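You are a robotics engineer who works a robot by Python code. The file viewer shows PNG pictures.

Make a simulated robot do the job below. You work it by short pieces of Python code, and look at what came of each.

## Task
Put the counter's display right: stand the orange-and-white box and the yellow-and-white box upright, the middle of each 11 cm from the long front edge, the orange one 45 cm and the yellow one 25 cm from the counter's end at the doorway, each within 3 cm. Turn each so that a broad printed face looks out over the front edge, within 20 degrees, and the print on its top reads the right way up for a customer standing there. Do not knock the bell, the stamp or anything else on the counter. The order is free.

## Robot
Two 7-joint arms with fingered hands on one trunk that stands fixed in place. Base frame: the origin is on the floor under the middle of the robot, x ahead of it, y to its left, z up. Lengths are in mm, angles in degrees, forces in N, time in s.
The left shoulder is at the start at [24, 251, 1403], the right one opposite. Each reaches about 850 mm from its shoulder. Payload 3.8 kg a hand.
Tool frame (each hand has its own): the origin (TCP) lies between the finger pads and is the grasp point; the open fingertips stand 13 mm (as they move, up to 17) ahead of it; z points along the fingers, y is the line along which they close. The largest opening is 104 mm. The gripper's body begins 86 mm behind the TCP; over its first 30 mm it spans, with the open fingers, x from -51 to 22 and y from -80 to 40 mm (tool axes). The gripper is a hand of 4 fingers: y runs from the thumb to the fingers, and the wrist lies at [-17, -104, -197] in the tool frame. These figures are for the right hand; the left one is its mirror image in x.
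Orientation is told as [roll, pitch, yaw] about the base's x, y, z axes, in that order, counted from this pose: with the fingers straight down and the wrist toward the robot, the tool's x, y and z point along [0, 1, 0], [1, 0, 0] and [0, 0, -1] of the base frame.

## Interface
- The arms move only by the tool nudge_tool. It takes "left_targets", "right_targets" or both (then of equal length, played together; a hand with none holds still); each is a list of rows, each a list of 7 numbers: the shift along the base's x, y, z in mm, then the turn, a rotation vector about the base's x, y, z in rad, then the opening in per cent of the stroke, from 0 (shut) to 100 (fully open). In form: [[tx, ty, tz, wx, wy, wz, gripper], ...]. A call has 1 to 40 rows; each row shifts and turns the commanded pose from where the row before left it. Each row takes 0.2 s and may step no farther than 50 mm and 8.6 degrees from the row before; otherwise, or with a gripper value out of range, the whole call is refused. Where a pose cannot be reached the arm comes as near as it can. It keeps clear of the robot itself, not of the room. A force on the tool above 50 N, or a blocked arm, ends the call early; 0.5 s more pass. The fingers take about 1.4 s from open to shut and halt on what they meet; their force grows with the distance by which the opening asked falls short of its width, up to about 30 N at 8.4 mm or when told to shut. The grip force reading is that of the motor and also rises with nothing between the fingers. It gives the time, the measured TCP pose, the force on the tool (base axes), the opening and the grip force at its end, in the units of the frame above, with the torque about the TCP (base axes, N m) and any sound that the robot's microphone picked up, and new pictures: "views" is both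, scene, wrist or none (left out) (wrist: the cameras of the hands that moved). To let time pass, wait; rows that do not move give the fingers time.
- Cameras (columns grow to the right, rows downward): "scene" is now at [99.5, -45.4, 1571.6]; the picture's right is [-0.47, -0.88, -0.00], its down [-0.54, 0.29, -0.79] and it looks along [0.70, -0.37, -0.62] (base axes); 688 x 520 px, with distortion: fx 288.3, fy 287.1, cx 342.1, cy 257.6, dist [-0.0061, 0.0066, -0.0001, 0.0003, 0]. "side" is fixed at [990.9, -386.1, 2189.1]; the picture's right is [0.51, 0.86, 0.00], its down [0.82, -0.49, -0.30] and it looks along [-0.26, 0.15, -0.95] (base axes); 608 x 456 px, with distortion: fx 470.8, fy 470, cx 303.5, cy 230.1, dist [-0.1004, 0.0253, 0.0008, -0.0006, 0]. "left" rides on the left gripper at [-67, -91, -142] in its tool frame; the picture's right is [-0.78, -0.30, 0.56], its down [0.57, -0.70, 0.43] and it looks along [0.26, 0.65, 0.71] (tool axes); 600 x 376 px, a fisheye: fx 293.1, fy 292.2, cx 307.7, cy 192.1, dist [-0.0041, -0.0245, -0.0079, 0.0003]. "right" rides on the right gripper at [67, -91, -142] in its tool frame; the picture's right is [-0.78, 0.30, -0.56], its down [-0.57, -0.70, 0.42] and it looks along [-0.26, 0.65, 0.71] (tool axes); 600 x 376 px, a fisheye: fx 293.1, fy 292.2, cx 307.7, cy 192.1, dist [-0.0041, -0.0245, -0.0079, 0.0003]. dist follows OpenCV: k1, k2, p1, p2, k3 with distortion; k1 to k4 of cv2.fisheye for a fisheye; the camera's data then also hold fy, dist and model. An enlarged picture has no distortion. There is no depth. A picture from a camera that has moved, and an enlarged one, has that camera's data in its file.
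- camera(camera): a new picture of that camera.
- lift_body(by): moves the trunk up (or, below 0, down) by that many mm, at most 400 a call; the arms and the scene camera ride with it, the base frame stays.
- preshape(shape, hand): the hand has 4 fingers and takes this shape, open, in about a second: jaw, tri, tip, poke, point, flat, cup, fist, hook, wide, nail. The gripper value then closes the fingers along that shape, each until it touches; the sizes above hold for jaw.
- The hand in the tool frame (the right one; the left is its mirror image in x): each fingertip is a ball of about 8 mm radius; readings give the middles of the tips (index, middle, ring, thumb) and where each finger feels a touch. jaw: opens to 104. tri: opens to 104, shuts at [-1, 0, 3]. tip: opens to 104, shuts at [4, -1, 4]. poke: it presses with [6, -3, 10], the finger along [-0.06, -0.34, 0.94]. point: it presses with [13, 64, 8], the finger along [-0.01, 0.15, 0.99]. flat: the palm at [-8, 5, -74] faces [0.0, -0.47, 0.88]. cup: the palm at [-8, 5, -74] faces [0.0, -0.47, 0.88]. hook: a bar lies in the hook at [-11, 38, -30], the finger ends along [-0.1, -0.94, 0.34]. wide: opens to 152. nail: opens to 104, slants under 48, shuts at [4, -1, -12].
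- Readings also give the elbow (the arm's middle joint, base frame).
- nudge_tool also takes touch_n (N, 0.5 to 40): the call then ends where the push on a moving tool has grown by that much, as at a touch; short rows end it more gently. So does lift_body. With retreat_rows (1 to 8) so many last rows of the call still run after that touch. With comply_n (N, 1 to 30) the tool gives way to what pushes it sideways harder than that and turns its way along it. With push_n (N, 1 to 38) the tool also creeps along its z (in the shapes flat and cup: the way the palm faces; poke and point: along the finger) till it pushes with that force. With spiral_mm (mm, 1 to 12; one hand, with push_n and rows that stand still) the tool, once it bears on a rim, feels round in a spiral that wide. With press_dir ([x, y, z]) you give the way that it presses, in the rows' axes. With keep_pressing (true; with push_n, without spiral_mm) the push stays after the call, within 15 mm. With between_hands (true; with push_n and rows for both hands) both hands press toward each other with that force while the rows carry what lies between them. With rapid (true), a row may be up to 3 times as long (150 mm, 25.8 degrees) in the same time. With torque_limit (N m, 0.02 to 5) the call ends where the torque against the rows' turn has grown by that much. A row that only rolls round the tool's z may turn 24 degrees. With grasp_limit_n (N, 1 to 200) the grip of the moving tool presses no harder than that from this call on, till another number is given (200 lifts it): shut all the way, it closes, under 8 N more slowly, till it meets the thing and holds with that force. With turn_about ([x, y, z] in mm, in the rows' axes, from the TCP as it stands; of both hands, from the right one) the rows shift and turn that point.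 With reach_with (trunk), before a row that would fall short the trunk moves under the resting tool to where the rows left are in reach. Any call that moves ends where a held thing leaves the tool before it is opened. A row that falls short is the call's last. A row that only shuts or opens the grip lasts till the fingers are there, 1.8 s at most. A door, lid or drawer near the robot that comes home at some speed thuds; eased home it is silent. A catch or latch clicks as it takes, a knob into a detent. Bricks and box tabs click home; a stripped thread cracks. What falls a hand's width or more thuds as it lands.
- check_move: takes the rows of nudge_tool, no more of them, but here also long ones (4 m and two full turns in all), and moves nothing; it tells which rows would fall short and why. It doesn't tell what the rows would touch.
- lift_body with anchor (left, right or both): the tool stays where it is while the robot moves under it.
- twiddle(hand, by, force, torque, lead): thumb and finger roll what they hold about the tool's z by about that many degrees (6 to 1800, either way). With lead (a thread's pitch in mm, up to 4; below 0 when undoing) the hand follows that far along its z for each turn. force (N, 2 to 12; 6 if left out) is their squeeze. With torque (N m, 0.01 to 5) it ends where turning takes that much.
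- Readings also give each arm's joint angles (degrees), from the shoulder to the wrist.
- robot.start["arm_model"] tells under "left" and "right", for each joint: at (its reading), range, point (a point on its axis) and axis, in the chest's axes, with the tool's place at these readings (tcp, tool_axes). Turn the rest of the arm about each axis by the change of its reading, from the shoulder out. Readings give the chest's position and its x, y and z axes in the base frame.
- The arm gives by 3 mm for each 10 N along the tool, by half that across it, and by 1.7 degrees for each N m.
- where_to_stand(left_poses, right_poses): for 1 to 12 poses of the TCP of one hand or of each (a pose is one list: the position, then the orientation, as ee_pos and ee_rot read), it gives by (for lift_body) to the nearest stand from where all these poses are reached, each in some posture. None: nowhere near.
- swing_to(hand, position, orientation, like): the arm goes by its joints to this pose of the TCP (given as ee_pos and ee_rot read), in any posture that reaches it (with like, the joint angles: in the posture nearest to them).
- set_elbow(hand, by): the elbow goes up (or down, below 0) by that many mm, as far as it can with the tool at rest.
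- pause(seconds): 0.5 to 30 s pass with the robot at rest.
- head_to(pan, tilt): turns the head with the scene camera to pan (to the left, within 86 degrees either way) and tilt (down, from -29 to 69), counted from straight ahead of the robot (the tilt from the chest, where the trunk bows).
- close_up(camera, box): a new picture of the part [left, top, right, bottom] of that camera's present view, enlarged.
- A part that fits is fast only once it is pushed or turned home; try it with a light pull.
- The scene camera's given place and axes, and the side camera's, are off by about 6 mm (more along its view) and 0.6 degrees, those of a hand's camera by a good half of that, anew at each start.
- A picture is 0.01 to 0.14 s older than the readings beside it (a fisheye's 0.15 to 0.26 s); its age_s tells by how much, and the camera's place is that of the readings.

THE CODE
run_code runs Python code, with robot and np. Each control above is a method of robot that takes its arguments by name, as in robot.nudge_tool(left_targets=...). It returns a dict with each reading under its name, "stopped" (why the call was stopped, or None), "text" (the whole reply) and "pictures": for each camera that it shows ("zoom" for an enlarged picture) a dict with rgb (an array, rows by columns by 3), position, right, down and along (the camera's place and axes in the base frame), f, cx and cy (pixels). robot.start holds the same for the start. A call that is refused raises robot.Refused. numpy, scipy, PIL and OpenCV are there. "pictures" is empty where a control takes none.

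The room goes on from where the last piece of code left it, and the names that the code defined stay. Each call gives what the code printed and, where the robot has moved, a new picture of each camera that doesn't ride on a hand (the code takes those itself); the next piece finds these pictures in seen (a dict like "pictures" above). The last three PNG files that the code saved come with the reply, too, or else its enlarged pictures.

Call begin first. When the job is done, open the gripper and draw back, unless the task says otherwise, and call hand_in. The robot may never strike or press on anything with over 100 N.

Request:
begin()

```text
The code runs in /workdir/runs/start0.
time: 0.0
left_ee_pos: [492.1, -75.8, 1270.1]
left_ee_rot: [0.1, 0.1, 0.0]
left_contact_force: [-0.2, 0.8, -0.4]
left_ft_torque: [-0.05, 0.01, -0.02]
left_opening: 103.7
left_grip_force: 0.1
left_shape: jaw
left_fingertips: [[-11.5, 59.3, 2.8], [10.1, 60.5, 4.7], [34.3, 59.4, -0.1], [0.0, -60.7, 0.6]]
left_joint angles: [98.6, 3.0, -87.1, 90.4, -119.1, 91.3, -93.6]
left_elbow: [346.8, 236.4, 1447.8]
right_ee_pos: [287.8, -406.1, 1104.1]
right_ee_rot: [0.1, 0.1, 0.0]
right_contact_force: [1.5, 0.2, -0.2]
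right_ft_torque: [-0.06, 0.02, 0.0]
right_opening: 103.5
right_grip_force: 0.0
right_shape: jaw
right_fingertips: [[12.2, 59.6, 3.0], [-10.6, 59.8, 4.4], [-35.0, 58.8, 0.3], [0.1, -60.4, 1.2]]
right_joint angles: [2.0, 118.6, -48.4, 143.4, 4.1, -30.5, 105.0]
right_elbow: [41.0, -540.6, 1539.4]
trunk travel left (down, up): [-553.0, 203.0]
chest position: [8.3, -1.0, 1401.7]
chest axes: [[0.9999, 0.0, -0.014], [0.0, 1.0, 0.0016], [0.014, -0.0016, 0.9999]]
head pan, tilt: [-28.1, 37.8]
at 0 s; pictures: scene, side
```

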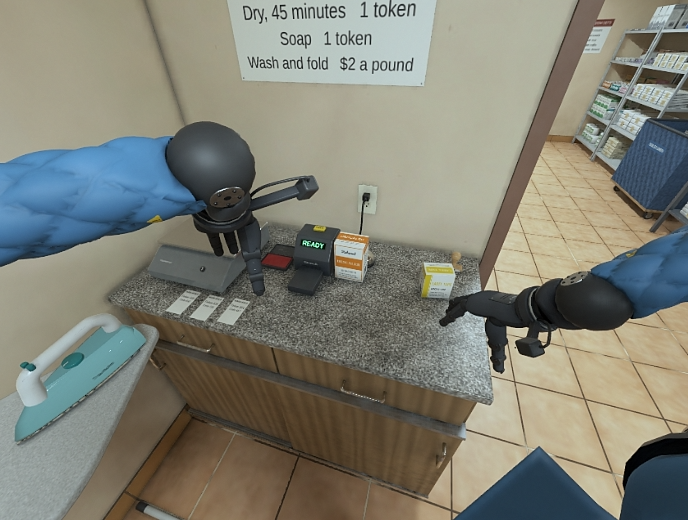

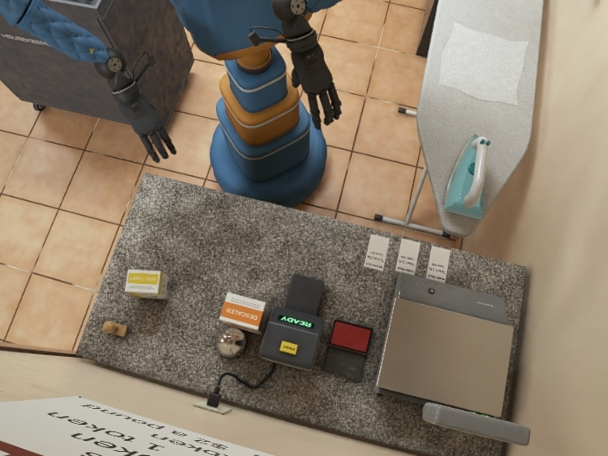

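```python
print(robot.start.keys())
for k,v in robot.start['pictures'].items():
    print(k,{a:(b if a!='rgb' else b.shape) for a,b in v.items()})
print(robot.start['arm_model'])
z1=robot.close_up(camera='scene',box=[290,205,400,305])
z2=robot.close_up(camera='scene',box=[390,230,500,320])
z3=robot.close_up(camera='side',box=[80,240,300,405])
for z in (z1,z2,z3):
    print({a:(b if a!='rgb' else b.shape) for a,b in z['pictures']['zoom'].items()})
```

```text
dict_keys(['stopped', 'text', 'time', 'left_ee_pos', 'left_ee_rot', 'left_contact_force', 'left_ft_torque', 'left_opening', 'left_grip_force', 'left_shape', 'left_fingertips', 'left_joint angles', 'left_elbow', 'right_ee_pos', 'right_ee_rot', 'right_contact_force', 'right_ft_torque', 'right_opening', 'right_grip_force', 'right_shape', 'right_fingertips', 'right_joint angles', 'right_elbow', 'trunk travel left (down, up)', 'chest position', 'chest axes', 'head pan, tilt', 'pictures', 'arm_model'])
scene {'position': array([  99.5,  -45.4, 1571.6]), 'right': array([-4.711e-01, -8.821e-01, -3.000e-04]), 'down': array([-0.5428,  0.2902, -0.7881]), 'along': array([ 0.6953, -0.3711, -0.6155]), 'f': 288.3, 'cx': 342.1, 'cy': 257.6, 'fy': 287.1, 'dist': array([-0.0061,  0.0066, -0.0001,  0.0003,  0.    ]), 'model': 'radial', 'age_s': 0.048, 'rgb': (520, 688, 3)}
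right {'position': array([ 197.7, -340. , 1248.5]), 'right': array([ 0.2976, -0.777 ,  0.5547]), 'down': array([-0.7008, -0.5724, -0.4259]), 'along': array([ 0.6484, -0.262 , -0.7148]), 'f': 293.1, 'cx': 307.7, 'cy': 192.1, 'fy': 292.2, 'dist': array([-0.0041, -0.0245, -0.0079,  0.0003]), 'model': 'fisheye', 'age_s': 0.199, 'rgb': (376, 600, 3)}
left {'position': array([ 401. , -144.8, 1415.1]), 'right': array([-0.297 , -0.7754, -0.5572]), 'down': array([-0.702 ,  0.5729, -0.423 ]), 'along': array([ 0.6472,  0.2656, -0.7145]), 'f': 293.1, 'cx': 307.7, 'cy': 192.1, 'fy': 292.2, 'dist': array([-0.0041, -0.0245, -0.0079,  0.0003]), 'model': 'fisheye', 'age_s': 0.24, 'rgb': (376, 600, 3)}
side {'position': array([ 990.9, -386.1, 2189.1]), 'right': array([0.5105, 0.8599, 0.    ]), 'down': array([ 0.8206, -0.4871, -0.299 ]), 'along': array([-0.2571,  0.1526, -0.9543]), 'f': 470.8, 'cx': 303.5, 'cy': 230.1, 'fy': 470.0, 'dist': array([-0.1004,  0.0253,  0.0008, -0.0006,  0.    ]), 'model': 'radial', 'age_s': 0.034, 'rgb': (456, 608, 3)}
{'left': {'at': [98.6, 3.01, -87.12, 90.44, -119.08, 91.27, -93.6], 'range': [[-66.0, 170.0], [-23.0, 147.0], [-147.0, 147.0], [2.0, 144.0], [-164.0, 164.0], [-115.0, 115.0], [-172.0, 172.0]], 'point': [[16.8, 183.8, 0.5], [16.8, 252.9, 0.4], [112.3, 258.0, 15.1], [336.3, 240.3, 51.0], [369.0, 146.7, 61.0], [376.4, -55.2, 72.8], [410.2, -55.3, 29.4]], 'axis': [[0.0, -1.0, 0.0016], [-0.1518, 0.0016, 0.9884], [-0.987, -0.0527, -0.1515], [0.1542, -0.0518, -0.9867], [-0.0365, 0.9976, -0.0581], [0.7879, 0.0645, 0.6124], [-0.6137, 0.0012, 0.7895]], 'slides': [False, False, False, False, False, False, False], 'tcp': [483.8, -72.4, -122.1], 'tool_axes': [[-0.0006, 1.0, -0.0021], [0.9999, 0.0007, 0.015], [0.015, -0.002, -0.9999]]}, 'right': {'at': [1.98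, 118.59, -48.39, 143.35, 4.09, -30.54, 105.0], 'range': [[-66.0, 170.0], [-23.0, 147.0], [-147.0, 147.0], [2.0, 144.0], [-164.0, 164.0], [-115.0, 115.0], [-172.0, 172.0]], 'point': [[16.8, -179.4, 1.1], [16.8, -248.4, 1.2], [15.1, -333.3, 47.6], [31.5, -541.9, 137.2], [87.9, -519.3, 58.1], [173.9, -420.1, -96.0], [207.6, -420.2, -139.4]], 'axis': [[0.0, -1.0, 0.0016], [-0.9993, 0.0, -0.0368], [-0.0176, -0.8773, 0.4796], [0.7257, 0.3187, 0.6097], [0.4246, 0.4898, -0.7614], [0.7624, 0.2601, 0.5925], [0.6138, -0.0011, -0.7894]], 'slides': [False, False, False, False, False, False, False], 'tcp': [281.3, -403.6, -290.9], 'tool_axes': [[-0.0003, 1.0, -0.0016], [0.9999, 0.0004, 0.0151], [0.0151, -0.0016, -0.9999]]}}
{'position': array([  99.5,  -45.4, 1571.6]), 'right': array([-4.711e-01, -8.821e-01, -3.000e-04]), 'down': array([-0.5428,  0.2902, -0.7881]), 'along': array([ 0.6953, -0.3711, -0.6155]), 'f': 1480.5, 'cx': 328.9, 'cy': 271.2, 'age_s': 0.048, 'rgb': (516, 688, 3)}
{'position': array([  99.5,  -45.4, 1571.6]), 'right': array([-4.711e-01, -8.821e-01, -3.000e-04]), 'down': array([-0.5428,  0.2902, -0.7881]), 'along': array([ 0.6953, -0.3711, -0.6155]), 'f': 1643.0, 'cx': -242.8, 'cy': 158.2, 'age_s': 0.048, 'rgb': (516, 688, 3)}
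{'position': array([ 990.9, -386.1, 2189.1]), 'right': array([0.5105, 0.8599, 0.    ]), 'down': array([ 0.8206, -0.4871, -0.299 ]), 'along': array([-0.2571,  0.1526, -0.9543]), 'f': 1248.4, 'cx': 615.1, 'cy': -26.3, 'age_s': 0.034, 'rgb': (454, 608, 3)}
at 0 s; pictures: 002_zoom.png, 003_zoom.png, 004_zoom.png
```

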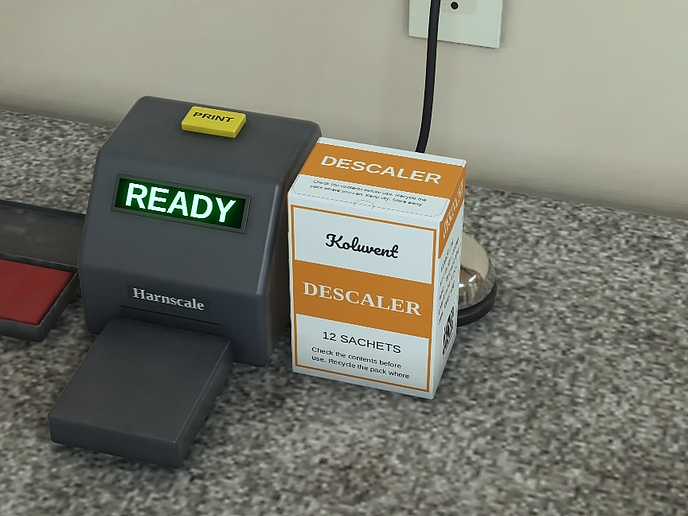

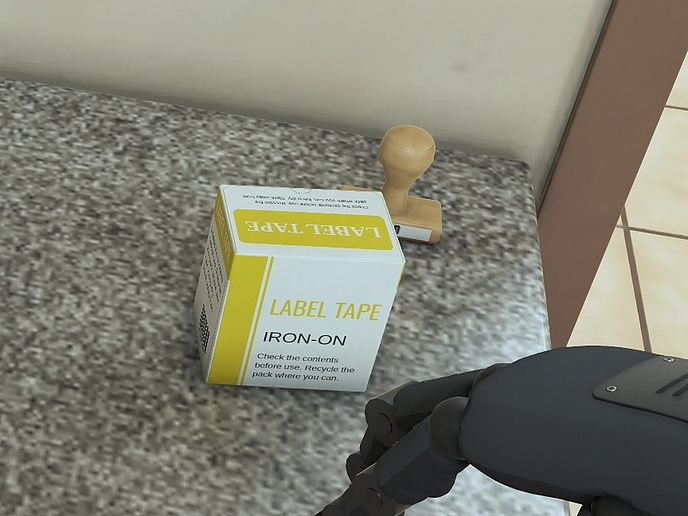

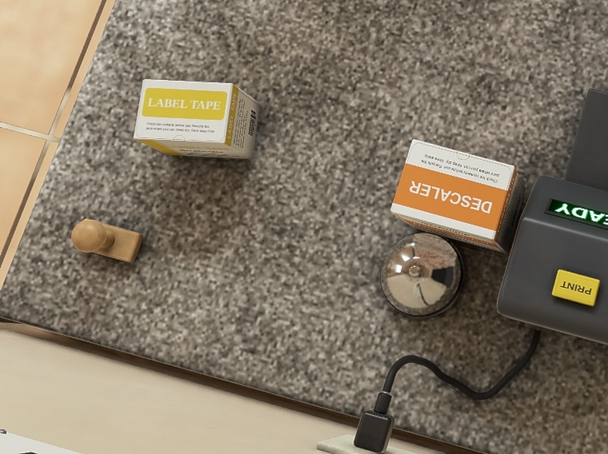

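```python
import cv2, os
from PIL import Image, ImageDraw
from scipy.spatial.transform import Rotation as Rot
np.set_printoptions(precision=1,suppress=True,linewidth=150)
def ray(c,u,v):
    f=c['f']; fy=c.get('fy',f)
    K=np.array([[f,0,c['cx']],[0,fy,c['cy']],[0,0,1.]])
    p=np.array([[[u,v]]],float)
    m=c.get('model')
    if m=='fisheye': x,y=cv2.fisheye.undistortPoints(p,K,np.array(c['dist'],float))[0,0]
    elif m=='radial': x,y=cv2.undistortPointsIter(p,K,np.array(c['dist'],float),None,None,(3,100,1e-9))[0,0]
    else: x,y=(u-c['cx'])/f,(v-c['cy'])/fy
    d=x*np.array(c['right'])+y*np.array(c['down'])+np.array(c['along'])
    return np.array(c['position'],float),d/np.linalg.norm(d)
def proj(c,P):
    P=np.atleast_2d(np.array(P,float))-np.array(c['position'])
    Q=np.stack([P@c['right'],P@c['down'],P@c['along']],1)
    f=c['f']; fy=c.get('fy',f)
    K=np.array([[f,0,c['cx']],[0,fy,c['cy']],[0,0,1.]])
    m=c.get('model')
    if m=='fisheye': return cv2.fisheye.projectPoints(Q[None],np.zeros(3),np.zeros(3),K,np.array(c['dist'],float))[0][0]
    d=np.array(c['dist'],float) if m=='radial' else np.zeros(5)
    return cv2.projectPoints(Q,np.zeros(3),np.zeros(3),K,d)[0][:,0]
def onz(c,u,v,z):
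    o,d=ray(c,u,v); return o+d*(z-o[2])/d[2]
def tri(*obs):
    A=np.zeros((3,3));b=np.zeros(3);rs=[ray(*o) for o in obs]
    for o,d in rs:
        M=np.eye(3)-np.outer(d,d);A+=M;b+=M@o
    P=np.linalg.solve(A,b)
    return P,[round(float(np.linalg.norm(np.cross(P-o,d))),1) for o,d in rs]
def save(c,name,s=1):
    im=Image.fromarray(c['rgb'])
    if s!=1: im=im.resize((int(im.width*s),int(im.height*s)),Image.LANCZOS)
    im.save(name)
Z1,Z2,Z3=[z['pictures']['zoom'] for z in (z1,z2,z3)]
S0=robot.start['pictures']
# orange top corners: front-left, front-right, back-right, back-left
print('orange')
for a,b in [((288,192),(515,166)),((440,223),(413,139)),((466,160),(391,212)),((319,138),(495,241))]:
    print(tri((Z1,*a),(Z3,*b)))
print('yellow')
for a,b in [((233,254),(233,84)),((405,263),(143,80)),((382,191),(135,140)),((220,185),(225,144))]:
    print(tri((Z2,*a),(Z3,*b)))
print('corner', tri((S0['scene'],493,403),(S0['side'],144,174)), tri((S0['scene'],108,296),(S0['side'],529,266)), tri((Z2,527,162),(Z3,0,318)))
save(S0['left'],'l.png',1.5);save(S0['right'],'r.png',1.5)
```

```text
orange
(array([ 791.1, -380.2, 1035. ]), [4.4, 4.4])
(array([ 719.9, -449.4, 1032.6]), [4.3, 4.3])
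(array([ 769.2, -498.6, 1034.5]), [4.9, 4.9])
(array([ 840.9, -429. , 1032.2]), [4.1, 4.1])
yellow
(array([ 568.7, -579.7,  985. ]), [5.9, 5.9])
(array([ 519.3, -654.3,  985.7]), [6.5, 6.5])
(array([ 569.6, -686.1,  986.6]), [7.4, 7.4])
(array([ 618.2, -612.5,  984.8]), [6.4, 6.4])
corner (array([ 222.5, -511.3,  871.6]), [7.2, 7.2]) (array([1067.8,  328.7,  879.4]), [3.6, 3.6]) (array([ 628.6, -904.8,  884.7]), [10.1, 10.1])
at 0 s; pictures: l.png, r.png
```

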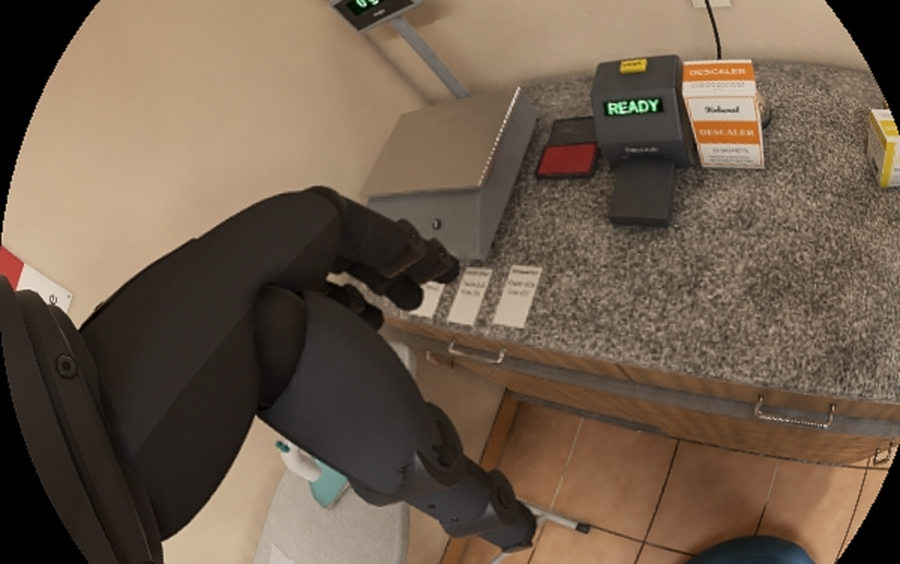

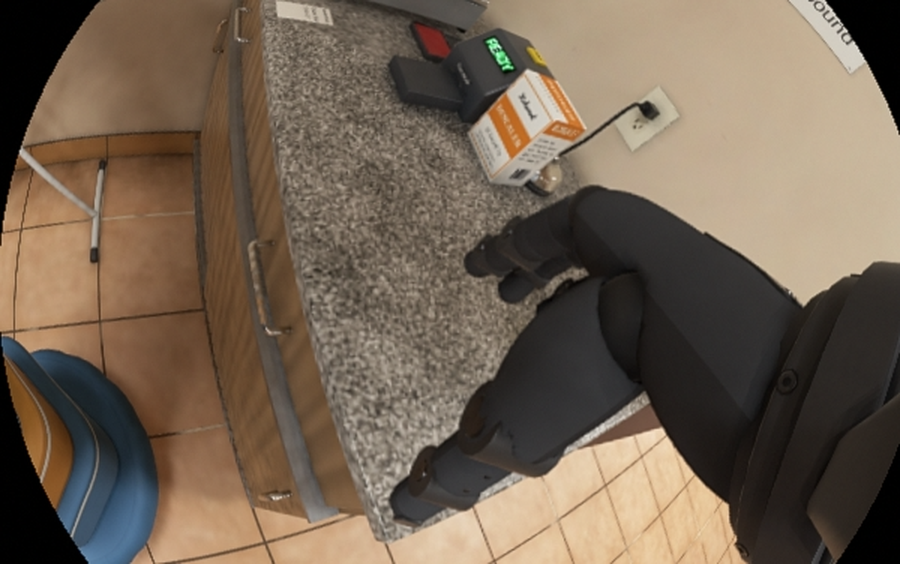

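```python
def zoom(cam,box):
    return robot.close_up(camera=cam,box=box)['pictures']['zoom']
A1=zoom('scene',[430,350,530,425])
A2=zoom('side',[105,150,205,225])
A3=zoom('right',[200,300,320,376])
```

```text
at 0 s; pictures: 005_zoom.png, 006_zoom.png, 007_zoom.png
```

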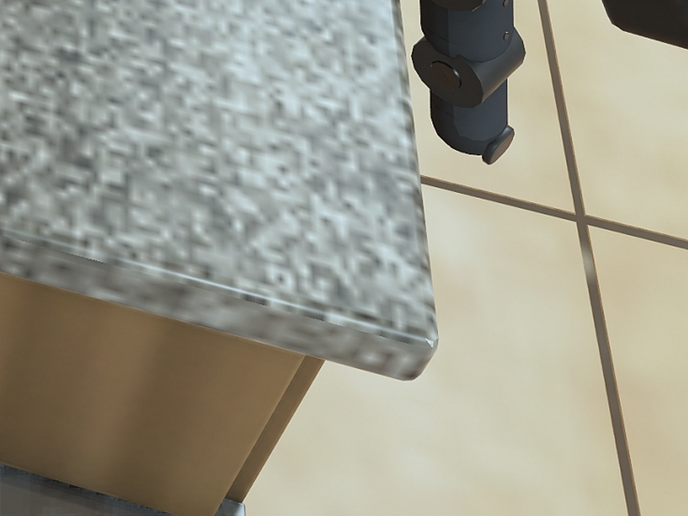

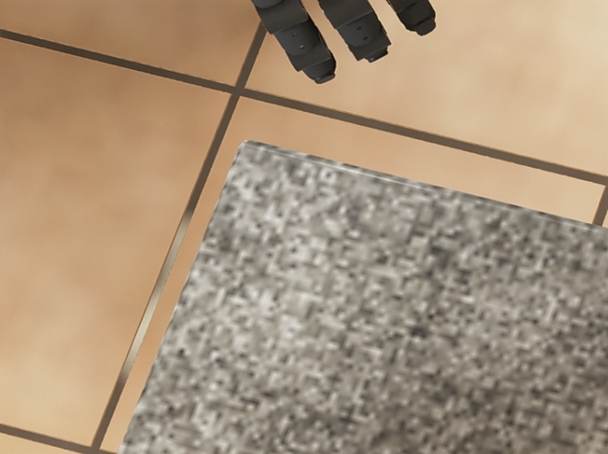

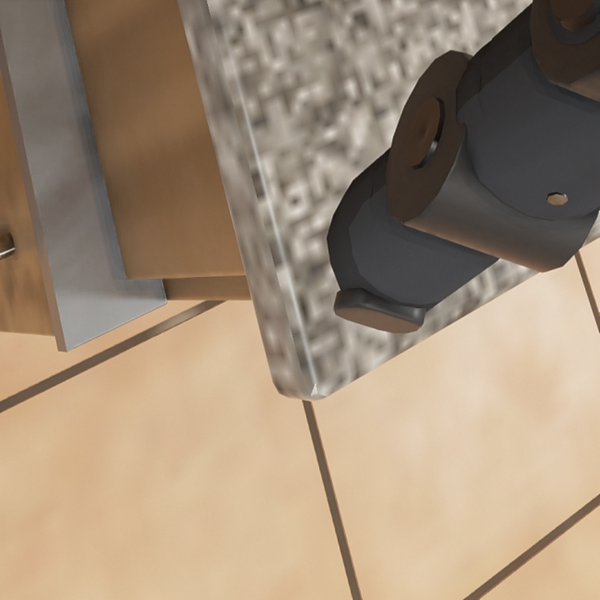

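```python
print(tri((A1,434,345),(A2,243,141),(A3,315,397)))
print(tri((A1,434,345),(A3,315,397)))
print(tri((A2,243,141),(A3,315,397)))
B1=zoom('right',[290,30,410,150])
B2=zoom('left',[420,20,540,140])
B3=zoom('side',[205,280,305,365])
```

```text
(array([ 230.5, -505. ,  888.1]), [12.6, 4.8, 8.2])
(array([ 225.5, -492.5,  914.2]), [10.0, 10.0])
(array([ 237.3, -500.6,  891.9]), [0.7, 0.7])
at 0 s; pictures: 008_zoom.png, 009_zoom.png, 010_zoom.png
```

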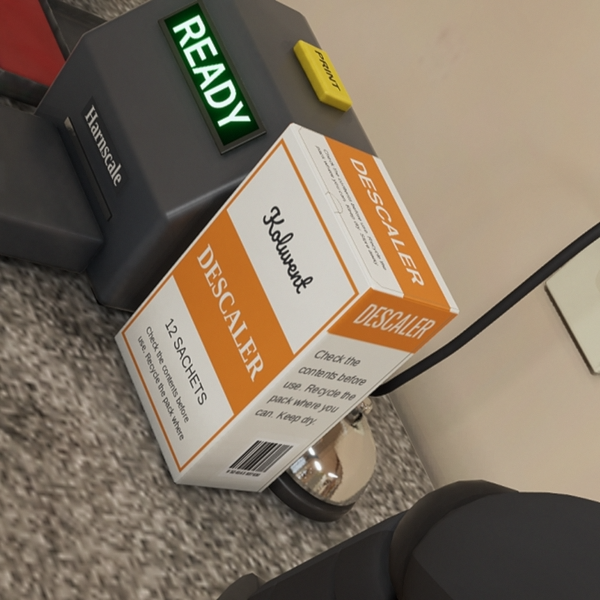

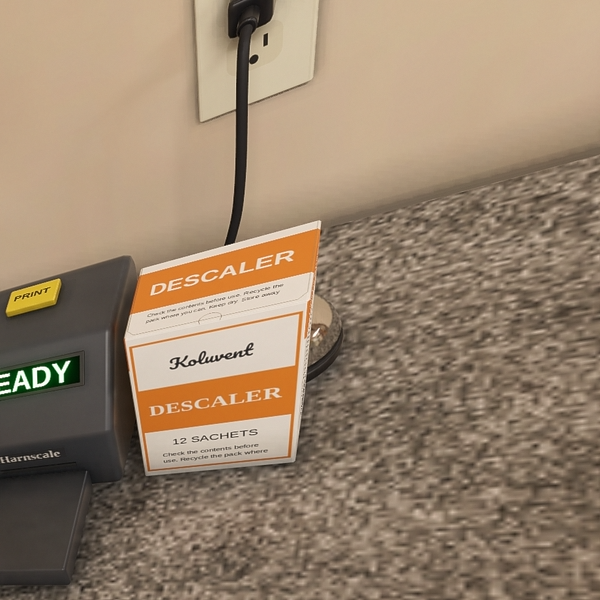

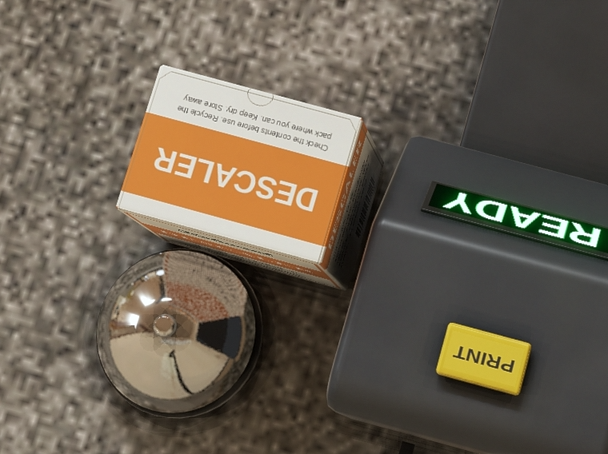

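```python
from scipy.optimize import least_squares
for c,n in [(Z1,'scene'),(Z2,'scene'),(Z3,'side'),(A1,'scene'),(A2,'side'),(A3,'right'),(B1,'right'),(B2,'left'),(B3,'side')]: c['name']=n
for n in S0: S0[n]['name']=n
OBS={
'oFL':[(Z1,288,192),(B1,291,123),(B2,125,335),(B3,362,117)],
'oFR':[(Z1,440,223),(B1,370,290),(B2,311,301),(B3,162,65)],
'oBR':[(Z1,466,160),(B1,459,313),(B2,321,221),(B3,117,206)],
'oBL':[(Z1,319,138),(B1,379,158),(B2,140,269),(B3,326,268)],
'obFL':[(Z1,292,371),(B1,115,337),(B2,146,476)],
'obFR':[(Z1,433,399),(B1,176,483),(B2,296,462)],
'corner':[(A1,434,345),(A2,243,141),(A3,315,397)],
'yFL':[(Z2,233,254),(Z3,233,84)],'yFR':[(Z2,405,263),(Z3,143,80)],'yBR':[(Z2,382,191),(Z3,135,140)],'yBL':[(Z2,220,185),(Z3,225,144)],
'far':[(S0['scene'],108,296),(S0['side'],529,266)],
}
names=['scene','side','left','right']
def adj(c,X):
    x=X[c['name']]
    M=np.stack([c['right'],c['down'],c['along']],1)
    M2=M@Rot.from_rotvec(np.radians(x[3:])).as_matrix()
    d=dict(c); d['position']=np.array(c['position'])+M@x[:3]; d['right'],d['down'],d['along']=M2.T
    return d
def bundle(OBS):
    keys=list(OBS)
    P0=np.array([tri(*OBS[k])[0] for k in keys])
    def res(p):
        X={n:p[6*i:6*i+6] for i,n in enumerate(names)}
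        P=p[24:].reshape(-1,3); r=[]
        for n in names:
            s=1 if n in('scene','side') else .55
            r+=list(X[n]/(s*np.array([4,4,7,.4,.4,.4])))
        for k,pt in zip(keys,P):
            for c,u,v in OBS[k]:
                o,d=ray(adj(c,X),u,v)
                r+=list(np.cross(pt-o,d)/(0.9 if c['f']>600 else 3.0))
        return np.array(r)
    s=least_squares(res,np.r_[np.zeros(24),P0.ravel()])
    X={n:s.x[6*i:6*i+6] for i,n in enumerate(names)}
    print('cost',s.cost,{n:np.round(X[n],2).tolist() for n in X})
    return X,dict(zip(keys,s.x[24:].reshape(-1,3)))
X,PT=bundle(OBS)
for k in PT: print(k,PT[k])
```

```text
cost 12.174920045900937 {'scene': [-2.39, 1.04, 10.69, 0.18, -0.3, 0.57], 'side': [0.01, 0.35, 0.37, 0.02, -0.07, 0.19], 'left': [0.01, -1.27, 2.91, 0.15, -0.02, -0.18], 'right': [-0.27, 1.16, -7.53, -0.03, -0.23, -0.11]}
oFL [ 791.6 -378.1 1037.6]
oFR [ 721.1 -446.6 1034.6]
oBR [ 769.  -495.1 1036.3]
oBL [ 842.3 -426.3 1035. ]
obFL [ 791.1 -376.7  889.5]
obFR [ 719.4 -445.6  890.8]
corner [ 231.7 -501.9  887.8]
yFL [ 570.9 -575.2  986.4]
yFR [ 521.8 -649.5  986.3]
yBR [ 571.8 -681.5  986.9]
yBL [ 620.1 -608.2  985.9]
far [1067.3  322.4  891.4]
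at 0 s; pictures: none, as the robot has not moved
```

```python
C0=np.array([231.7,-501.9]); ang=np.arctan2(322.4+501.9,1067.3-231.7)
ea=np.array([np.cos(ang),np.sin(ang)]); eb=np.array([np.sin(ang),-np.cos(ang)])
def ctr(a,b): return C0+a*ea+b*eb
def toc(p): d=np.array(p)[:2]-C0; return np.array([d@ea,d@eb])
TO=ctr(450,110);TY=ctr(250,110)
OC=np.mean([PT[k] for k in ('oFL','oFR','oBR','oBL')],0); YC=np.mean([PT[k] for k in ('yFL','yFR','yBR','yBL')],0)
print(np.degrees(ang),TO,TY,OC,YC,toc(OC),toc(YC))
def wts(h,poses):
    try:
        r=robot.where_to_stand(**{h+'_poses':[list(map(float,p)) for p in poses]})
        return r['text']
    except robot.Refused as e: return 'REF '+str(e)
for pitch in (0,-15,-30):
    print('orange',pitch,wts('right',[[OC[0],OC[1],1005,0,pitch,-46]]))
for yaw in (-123,-33,57,147):
    print('yellow',yaw,wts('right',[[YC[0],YC[1],960,0,0,yaw]]))
for yaw in (-180,-135,-90,-45,0,45,90,135):
    print('ty',yaw,wts('right',[[TY[0],TY[1],960,0,0,yaw]]))
```

```text
44.6099570413289 [ 629.3 -264.2] [ 486.9 -404.6] [ 781.  -436.5 1035.8] [ 571.1 -628.6  986.4] [437.  339.2] [152.6 328.6]
orange 0 by: None
orange -15 by: -400.0
orange -30 by: -500.0
yellow -123 by: -400.0
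yellow -33 by: -400.0
yellow 57 by: None
yellow 147 by: None
ty -180 by: -400.0
ty -135 by: -200.0
ty -90 by: -100.0
ty -45 by: 0.0
ty 0 by: 0.0
ty 45 by: -100.0
ty 90 by: -300.0
ty 135 by: -400.0
at 0 s; pictures: scene, side
```

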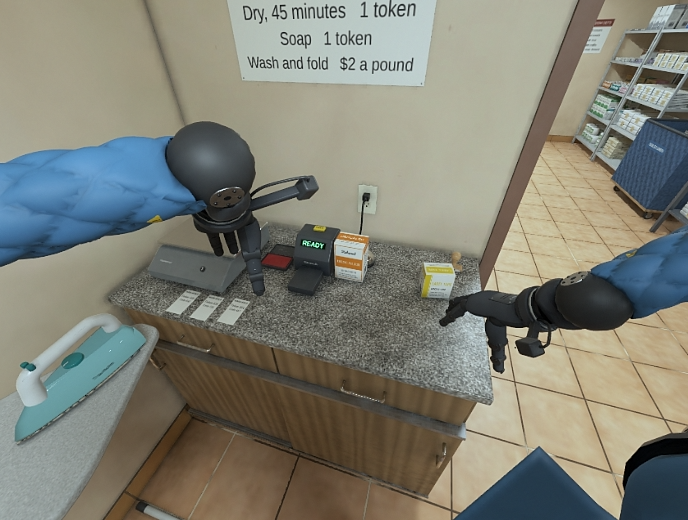

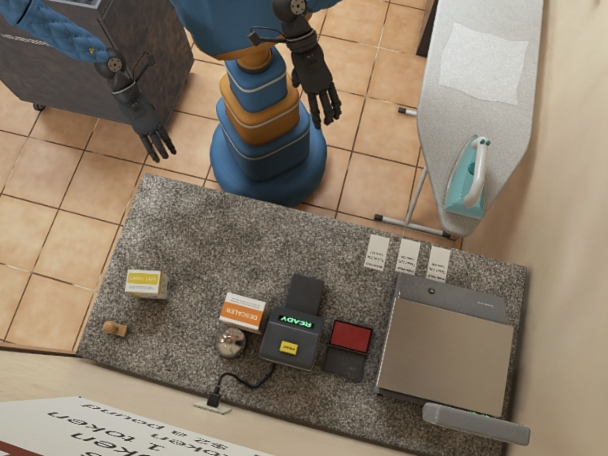

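```python
r=robot.head_to(pan=35,tilt=45); HL=r['pictures']['scene']; save(HL,'hl.png')
r=robot.head_to(pan=-80,tilt=45); HR=r['pictures']['scene']; save(HR,'hr.png')
r=robot.head_to(pan=-33,tilt=40); print(r['text'])
```

```text
time: 5.6
left_ee_pos: [492.1, -75.8, 1269.9]
left_ee_rot: [0.1, 0.1, 0.0]
left_contact_force: [-0.1, -0.1, -0.2]
left_ft_torque: [0.02, -0.01, -0.03]
left_opening: 103.7
left_grip_force: 0.0
left_shape: jaw
left_fingertips: [[-11.5, 59.3, 2.8], [10.1, 60.5, 4.7], [34.3, 59.4, -0.1], [0.0, -60.7, 0.6]]
left_joint angles: [98.6, 3.0, -87.1, 90.4, -119.0, 91.3, -93.7]
left_elbow: [346.8, 236.4, 1447.8]
right_ee_pos: [288.1, -405.9, 1104.2]
right_ee_rot: [0.1, 0.1, 0.0]
right_contact_force: [0.1, -0.3, 0.2]
right_ft_torque: [0.01, 0.0, 0.0]
right_opening: 103.5
right_grip_force: 0.1
right_shape: jaw
right_fingertips: [[12.2, 59.6, 3.0], [-10.6, 59.8, 4.4], [-35.0, 58.8, 0.3], [0.1, -60.4, 1.2]]
right_joint angles: [1.8, 118.6, -48.2, 143.3, 4.3, -30.5, 104.9]
right_elbow: [41.0, -540.6, 1539.4]
trunk travel left (down, up): [-553.0, 203.0]
chest position: [8.3, -1.0, 1401.7]
chest axes: [[0.9999, 0.0, -0.014], [0.0, 1.0, 0.0016], [0.014, -0.0016, 0.9999]]
head pan, tilt: [-32.9, 40.1]
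at 6 s; pictures: scene, side, hl.png, hr.png
```

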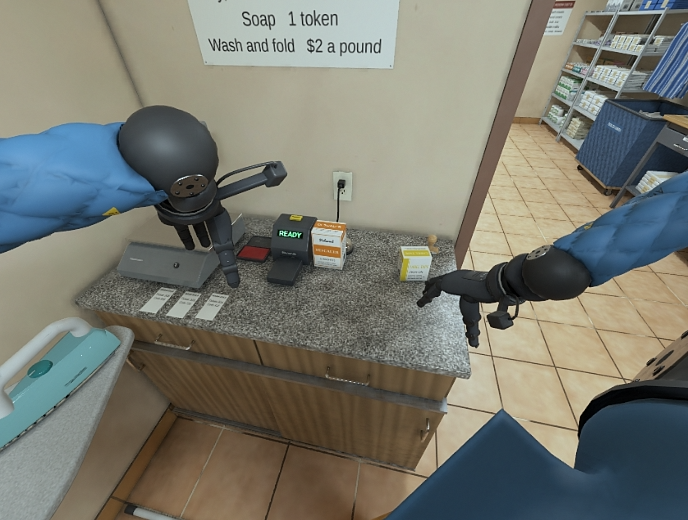

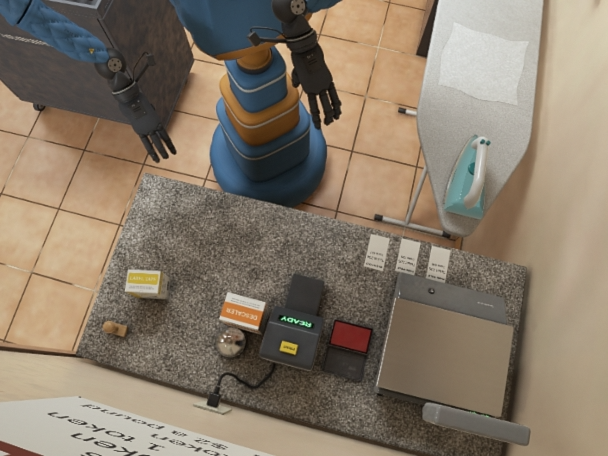

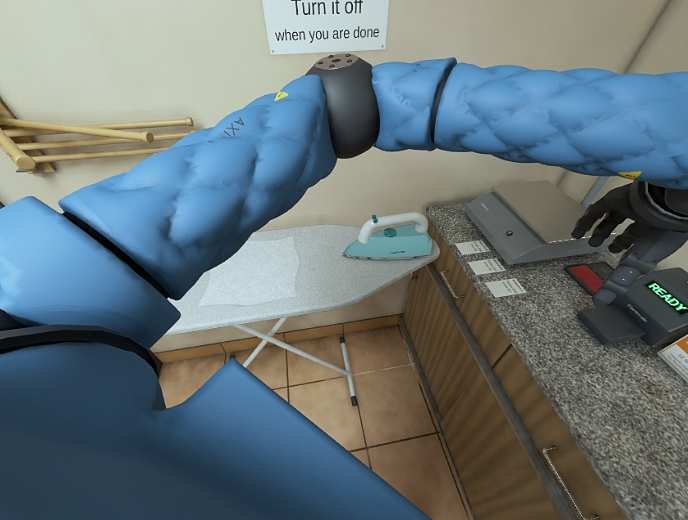

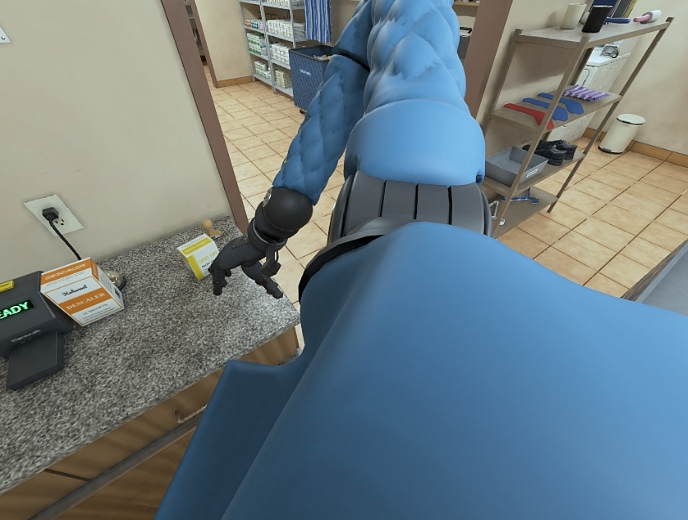

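```python
sd=S0['side']
print('cart floor',onz(sd,37,106,0),onz(sd,155,130,60),onz(sd,194,60,60))
for z in (700,800,900): print('cart top corner',z,onz(sd,97,8,z))
print('iron tip',tri((HL,342,256),(sd,472,137)),'handle',tri((HL,395,217),(sd,478,170)))
print('board edge',[onz(sd,u,v,880) for u,v in [(440,0),(418,110),(440,215),(465,234)]])
AM=robot.start['arm_model']
def fk(h,q,chest=None,cax=None):
    m=AM[h]; R=np.eye(3); t=np.zeros(3); pts=[]
    for i in range(7):
        p=np.array(m['point'][i]); a=np.array(m['axis'][i]); a=a/np.linalg.norm(a)
        pts.append(R@p+t)
        Ri=Rot.from_rotvec(a*np.radians(q[i]-m['at'][i])).as_matrix()
        t=t+R@(p-Ri@p); R=R@Ri
    P=R@np.array(m['tcp'])+t; T=R@np.array(m['tool_axes']).T
    pts=np.array(pts)
    if chest is not None:
        Cx=np.eye(3) if cax is None else np.array(cax).T
        P=Cx@P+chest; T=Cx@T; pts=pts@Cx.T+chest
    return P,T,pts
R0=np.array([[0,1,0],[1,0,0],[0,0,-1.]]).T
def rpy2R(rpy): return Rot.from_euler('xyz',rpy,degrees=True).as_matrix()@R0
def R2rpy(T): return Rot.from_matrix(T@R0.T).as_euler('xyz',degrees=True)
ST=r
for h in ('left','right'):
    P,T,pts=fk(h,r[h+'_joint angles'],np.array(r['chest position']),r['chest axes']); print(P,R2rpy(T),pts[3])
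def ik(h,P,T,chest,cax=None,q0=None,w=0.02):
    m=AM[h]; rg=np.array(m['range']); q0=np.array(m['at'] if q0 is None else q0,float)
    q0=np.clip(q0,rg[:,0]+3.1,rg[:,1]-3.1)
    def res(q):
        p,t,_=fk(h,q,chest,cax)
        return np.r_[p-P,200*Rot.from_matrix(t@T.T).as_rotvec(),w*(q-q0)]
    s=least_squares(res,q0,bounds=(rg[:,0]+3,rg[:,1]-3))
    return s.x,np.linalg.norm(s.fun[:6])
```

```text
cart floor [-973.4 -936.     0. ] [-439.8 -427.2   60. ] [-726.5  -61.6   60. ]
cart top corner 700 [-660.2 -386.4  700. ]
cart top corner 800 [-549.3 -386.4  800. ]
cart top corner 900 [-438.4 -386.3  900. ]
iron tip (array([645.4, 438.3, 884.3]), [0.8, 0.8]) handle (array([ 770.1,  318.2, 1013.1]), [9.2, 9.2])
board edge [array([143.7, 685.7, 880. ]), array([477.6, 346.6, 880. ]), array([804.6, 196. , 880. ]), array([891.1, 225.8, 880. ])]
[ 490.2  -73.1 1272.7] [ 0.  0. -0.] [ 345.3  239.2 1448.4]
[ 285.5 -404.1 1106. ] [0. 0. 0.] [  42.2 -543.1 1537.6]
at 6 s; pictures: none, as the robot has not moved
```

```python
def show(r,hs=('right',)):
    print('t',r['time'],'stopped',r['stopped'],'chest',r['chest position'],'cx',np.round(r['chest axes'][0],3).tolist())
    for h in hs:
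        print(h,'pos',r[h+'_ee_pos'],'rot',r[h+'_ee_rot'],'F',r[h+'_contact_force'],'T',r[h+'_ft_torque'],'open',r[h+'_opening'],'gf',r[h+'_grip_force'],'\n   q',r[h+'_joint angles'],'elbow',r[h+'_elbow'])
    extra=[l for l in r['text'].split('\n') if not l.startswith(('time','left_','right_','trunk travel','chest','head pan'))]
    ex2=[l for l in r['text'].split('\n') if 'touch' in l and l not in extra]
    if extra or ex2: print('  >>',extra+ex2)
def rows_to(h,P,rpy=None,g=100,step=25,astep=5,st=None,T=None):
    st=st or ST
    p0=np.array(st[h+'_ee_pos']); T0=rpy2R(st[h+'_ee_rot'])
    T1=T if T is not None else (T0 if rpy is None else rpy2R(rpy))
    w=Rot.from_matrix(T1@T0.T).as_rotvec(); d=np.array(P,float)-p0
    n=int(max(1,np.ceil(np.linalg.norm(d)/step),np.ceil(np.degrees(np.linalg.norm(w))/astep)))
    return [[*map(float,d/n),*map(float,w/n),float(g)] for _ in range(n)]
def go(h,P,rpy=None,g=100,step=25,astep=5,T=None,quiet=False,**kw):
    global ST
    rows=rows_to(h,P,rpy,g,step,astep,T=T)
    ST=robot.nudge_tool(**{h+'_targets':rows},**kw)
    if not quiet: show(ST,(h,))
    return ST
def chk(h,rows):
    t=robot.check_move(**{h+'_targets':rows})['text']; print('CHECK',t); return t
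chk('left',rows_to('left',[370,90,1270]))
go('left',[370,90,1270])
ST=robot.lift_body(by=-100,anchor='right'); show(ST,('left','right'))
```

```text
CHECK every row is in reach
left fingertips at the last pose, as now bent (base frame): [[428.0, 79.0, 1270.0], [429.0, 102.0, 1269.0], [429.0, 126.0, 1273.0], [309.0, 91.0, 1272.0]]
t 8.5 stopped None chest [6.9, -0.8, 1402.4] cx [1.0, 0.0, -0.014]
left pos [367.9, 90.3, 1272.5] rot [0.1, 0.1, 0.0] F [-0.2, 0.4, -0.9] T [0.04, 0.02, 0.02] open 103.7 gf 0.0 
   q [99.8, 33.3, -83.3, 136.9, -112.6, 100.5, -79.8] elbow [308.3, 400.9, 1449.6]
  >> ["left joints allow a turn about the tool's z of: [70.0, -290.0]"]
t 9.4 stopped None chest [6.9, -1.7, 1391.6] cx [1.0, 0.0, -0.015]
left pos [369.3, 90.7, 1260.8] rot [0.1, 0.1, 0.0] F [0.1, 0.1, 0.9] T [0.03, -0.05, -0.03] open 103.7 gf 0.0 
   q [99.4, 33.3, -83.1, 136.8, -113.0, 100.7, -80.1] elbow [307.5, 405.3, 1438.5]
right pos [288.2, -406.5, 1104.2] rot [0.1, 0.1, 0.0] F [-0.8, -0.3, 0.3] T [-0.01, -0.01, 0.03] open 103.5 gf 0.1 
   q [3.1, 120.7, -48.3, 143.9, 5.3, -29.0, 105.2] elbow [39.8, -539.6, 1539.7]
  >> ['right hand out of reach, approached as far as the arm can: row 1']
at 9 s; pictures: scene, side
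```

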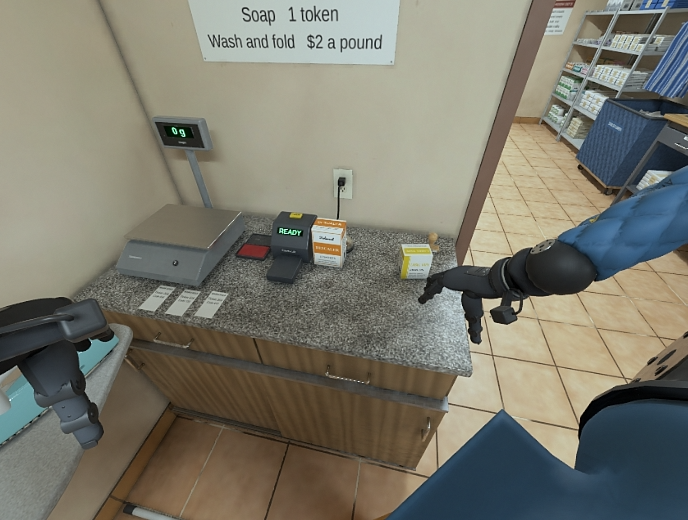

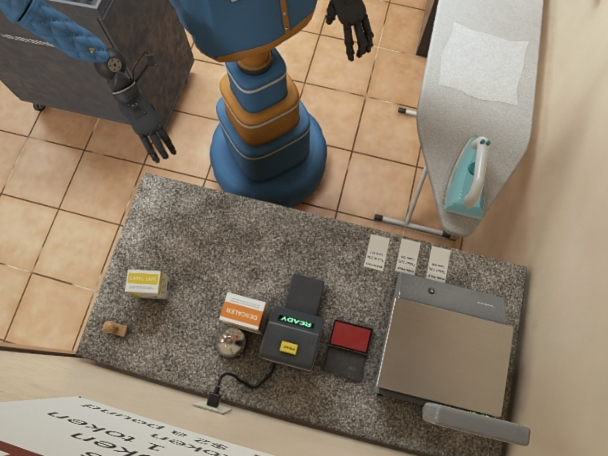

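```python
chk('right',rows_to('right',[500,-450,1150],[0,0,-35]))
go('right',[500,-450,1150],[0,0,-35])
ST=robot.lift_body(by=-140,anchor='right'); show(ST,('left','right'))
print(ST['trunk travel left (down, up)'])
```

```text
CHECK every row is in reach
right fingertips at the last pose, as now bent (base frame): [[553.0, -474.0, 1149.0], [541.0, -493.0, 1148.0], [527.0, -513.0, 1152.0], [449.0, -415.0, 1151.0]]
t 12.3 stopped None chest [8.9, -1.7, 1390.0] cx [1.0, 0.0, -0.017]
right pos [500.2, -450.6, 1151.5] rot [-0.1, 0.0, -34.6] F [0.5, -0.6, -0.5] T [0.03, -0.01, 0.01] open 103.8 gf 0.2 
   q [-38.4, 132.8, 8.4, 109.3, 61.9, -41.3, 102.5] elbow [186.8, -485.9, 1544.9]
  >> ["right joints allow a turn about the tool's z of: [100.0, -40.0]"]
t 15.0 stopped None chest [27.4, -0.9, 1251.5] cx [0.998, 0.0, -0.065]
left pos [367.8, 92.0, 1121.6] rot [0.1, 0.1, 0.0] F [0.3, 0.0, -0.8] T [0.0, 0.0, 0.0] open 103.7 gf 0.0 
   q [99.0, 32.1, -78.3, 140.0, -112.2, 106.1, -78.0] elbow [331.9, 396.7, 1280.8]
right pos [499.5, -450.2, 1153.2] rot [0.0, 0.0, -35.1] F [0.5, 0.2, -0.4] T [-0.01, 0.03, -0.03] open 103.8 gf 0.0 
   q [-12.0, 134.6, 5.6, 110.9, 87.3, -49.6, 78.9] elbow [134.4, -478.0, 1462.3]
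[-401.0, 355.0]
at 15 s; pictures: scene, side
```

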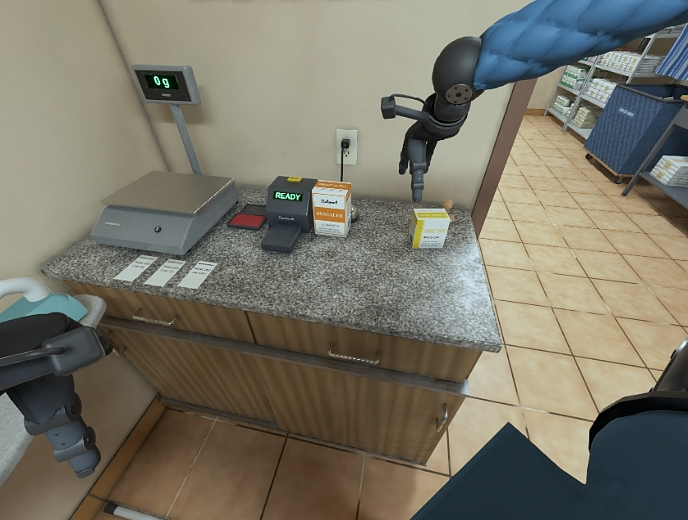

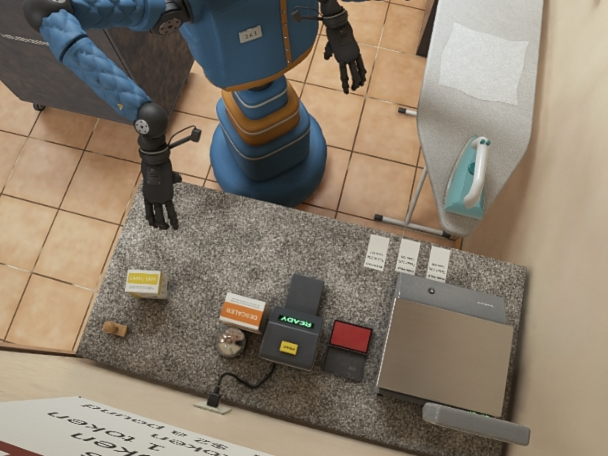

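```python
def Tgrasp(yaw,pitch=0,side=0):
    # side: turn about the closing axis; pitch: fingers lean away from the robot
    return Rot.from_euler('z',yaw,degrees=True).as_matrix()@Rot.from_euler('y',pitch,degrees=True).as_matrix()@Rot.from_euler('x',side,degrees=True).as_matrix()@R0
for pitch in (0,-8,-15,-25):
    for side in (0,15,30,45):
        T=Tgrasp(-46,pitch,side)
        w=np.array([OC[0],OC[1],1005])+T@np.array([-17,-104,-197])
        print(pitch,side,T[:,2].round(2).tolist(),w,wts('right',[[OC[0],OC[1],1005,*R2rpy(T)]]))
c=robot.camera(camera='right')['pictures']['right']; save(c,'r.png',1.5)
```

```text
0 0 [0.0, 0.0, -1.0] [ 696.5 -373.5 1202. ] by: None
0 15 [0.19, 0.18, -0.97] [ 660.3 -408.5 1190.9] by: -300.0
0 30 [0.36, 0.35, -0.87] [ 627.3 -440.4 1167.1] by: -300.0
0 45 [0.51, 0.49, -0.71] [ 599.9 -466.8 1132.3] by: -300.0
-8 0 [0.1, -0.1, -0.99] [ 678.2 -354.5 1185.6] by: None
-8 15 [0.28, 0.08, -0.96] [ 643.  -390.7 1174.6] by: -300.0
-8 30 [0.44, 0.26, -0.86] [ 612.4 -424.9 1151.1] by: -300.0
-8 45 [0.58, 0.42, -0.7] [ 588.3 -454.8 1116.6] by: -300.0
-15 0 [0.18, -0.19, -0.97] [ 663.6 -339.4 1168.4] by: -300.0
-15 15 [0.36, -0.0, -0.93] [ 629.3 -376.5 1157.6] by: -300.0
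-15 30 [0.52, 0.19, -0.84] [ 600.6 -412.7 1134.7] by: -300.0
-15 45 [0.64, 0.36, -0.68] [ 579.5 -445.7 1101. ] by: -300.0
-25 0 [0.29, -0.3, -0.91] [ 645.5 -320.6 1139.6] by: -300.0
-25 15 [0.47, -0.11, -0.88] [ 612.5 -359.  1129.5] by: -300.0
-25 30 [0.61, 0.08, -0.78] [ 586.5 -398.1 1108. ] by: -300.0
-25 45 [0.72, 0.28, -0.64] [ 569.3 -435.1 1076.4] by: -200.0
at 15 s; pictures: scene, side, r.png
```

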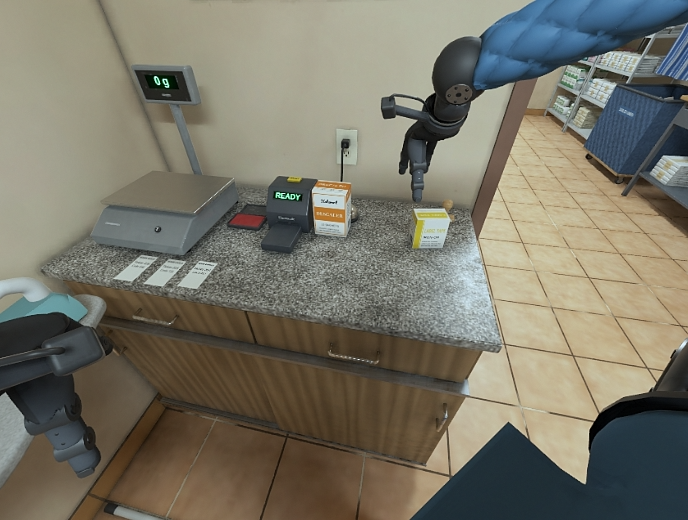

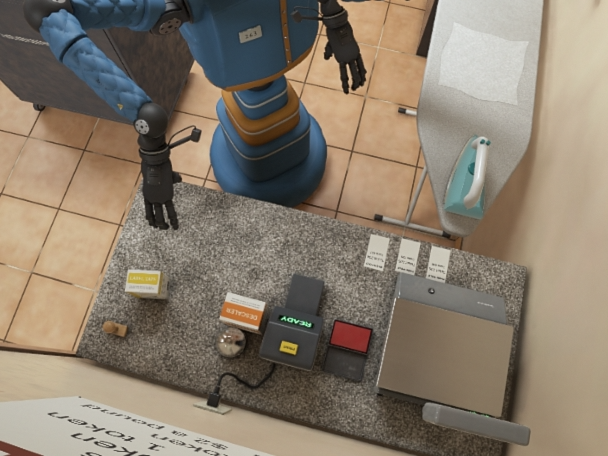

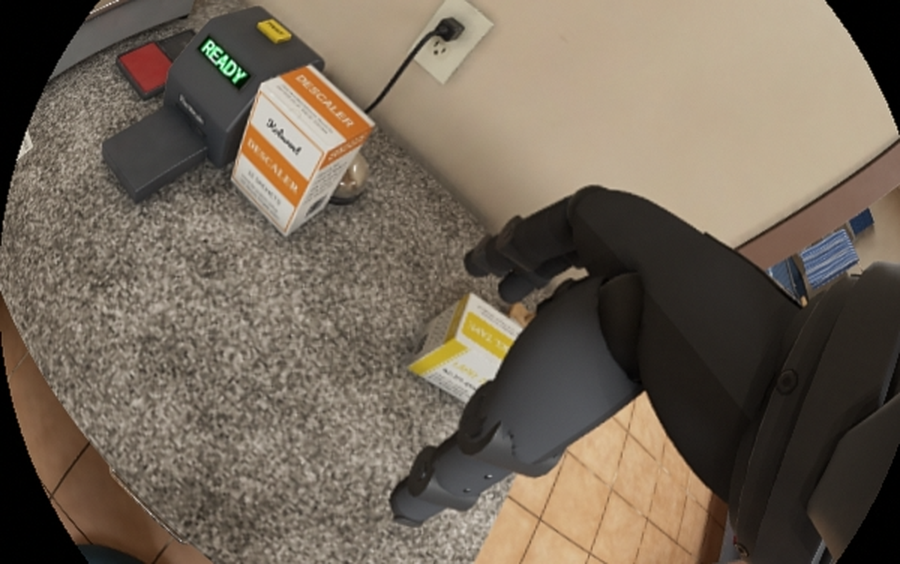

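```python
go('left',[470,40,1100])
ST=robot.lift_body(by=-120,anchor='both'); show(ST,('left','right'))
print(ST['trunk travel left (down, up)'])
```

```text
t 16.4 stopped None chest [26.0, -0.9, 1253.7] cx [0.998, 0.0, -0.064]
left pos [470.7, 39.3, 1100.6] rot [0.2, 0.2, 0.0] F [-0.2, 0.5, 0.4] T [0.02, -0.02, -0.03] open 103.7 gf 0.1 
   q [98.2, 24.0, -86.2, 116.4, -120.7, 94.3, -89.8] elbow [347.9, 356.7, 1279.6]
  >> ["left joints allow a turn about the tool's z of: [60.0, -300.0]"]
t 18.8 stopped None chest [59.2, -0.1, 1132.0] cx [0.989, 0.0, -0.147]
left pos [470.5, 39.0, 1100.0] rot [0.1, 0.1, 0.0] F [-0.1, -0.6, -0.7] T [-0.01, -0.01, -0.01] open 103.7 gf 0.1 
   q [114.2, 22.1, -74.3, 114.3, -105.3, 104.5, -92.5] elbow [371.7, 344.3, 1221.1]
right pos [498.0, -450.4, 1152.4] rot [0.0, 0.0, -35.1] F [0.5, -0.3, 0.6] T [0.0, -0.02, -0.05] open 103.8 gf 0.2 
   q [6.8, 135.5, 9.4, 105.8, 103.0, -63.3, 62.5] elbow [109.3, -473.1, 1362.4]
[-281.0, 475.0]
at 19 s; pictures: scene, side
```

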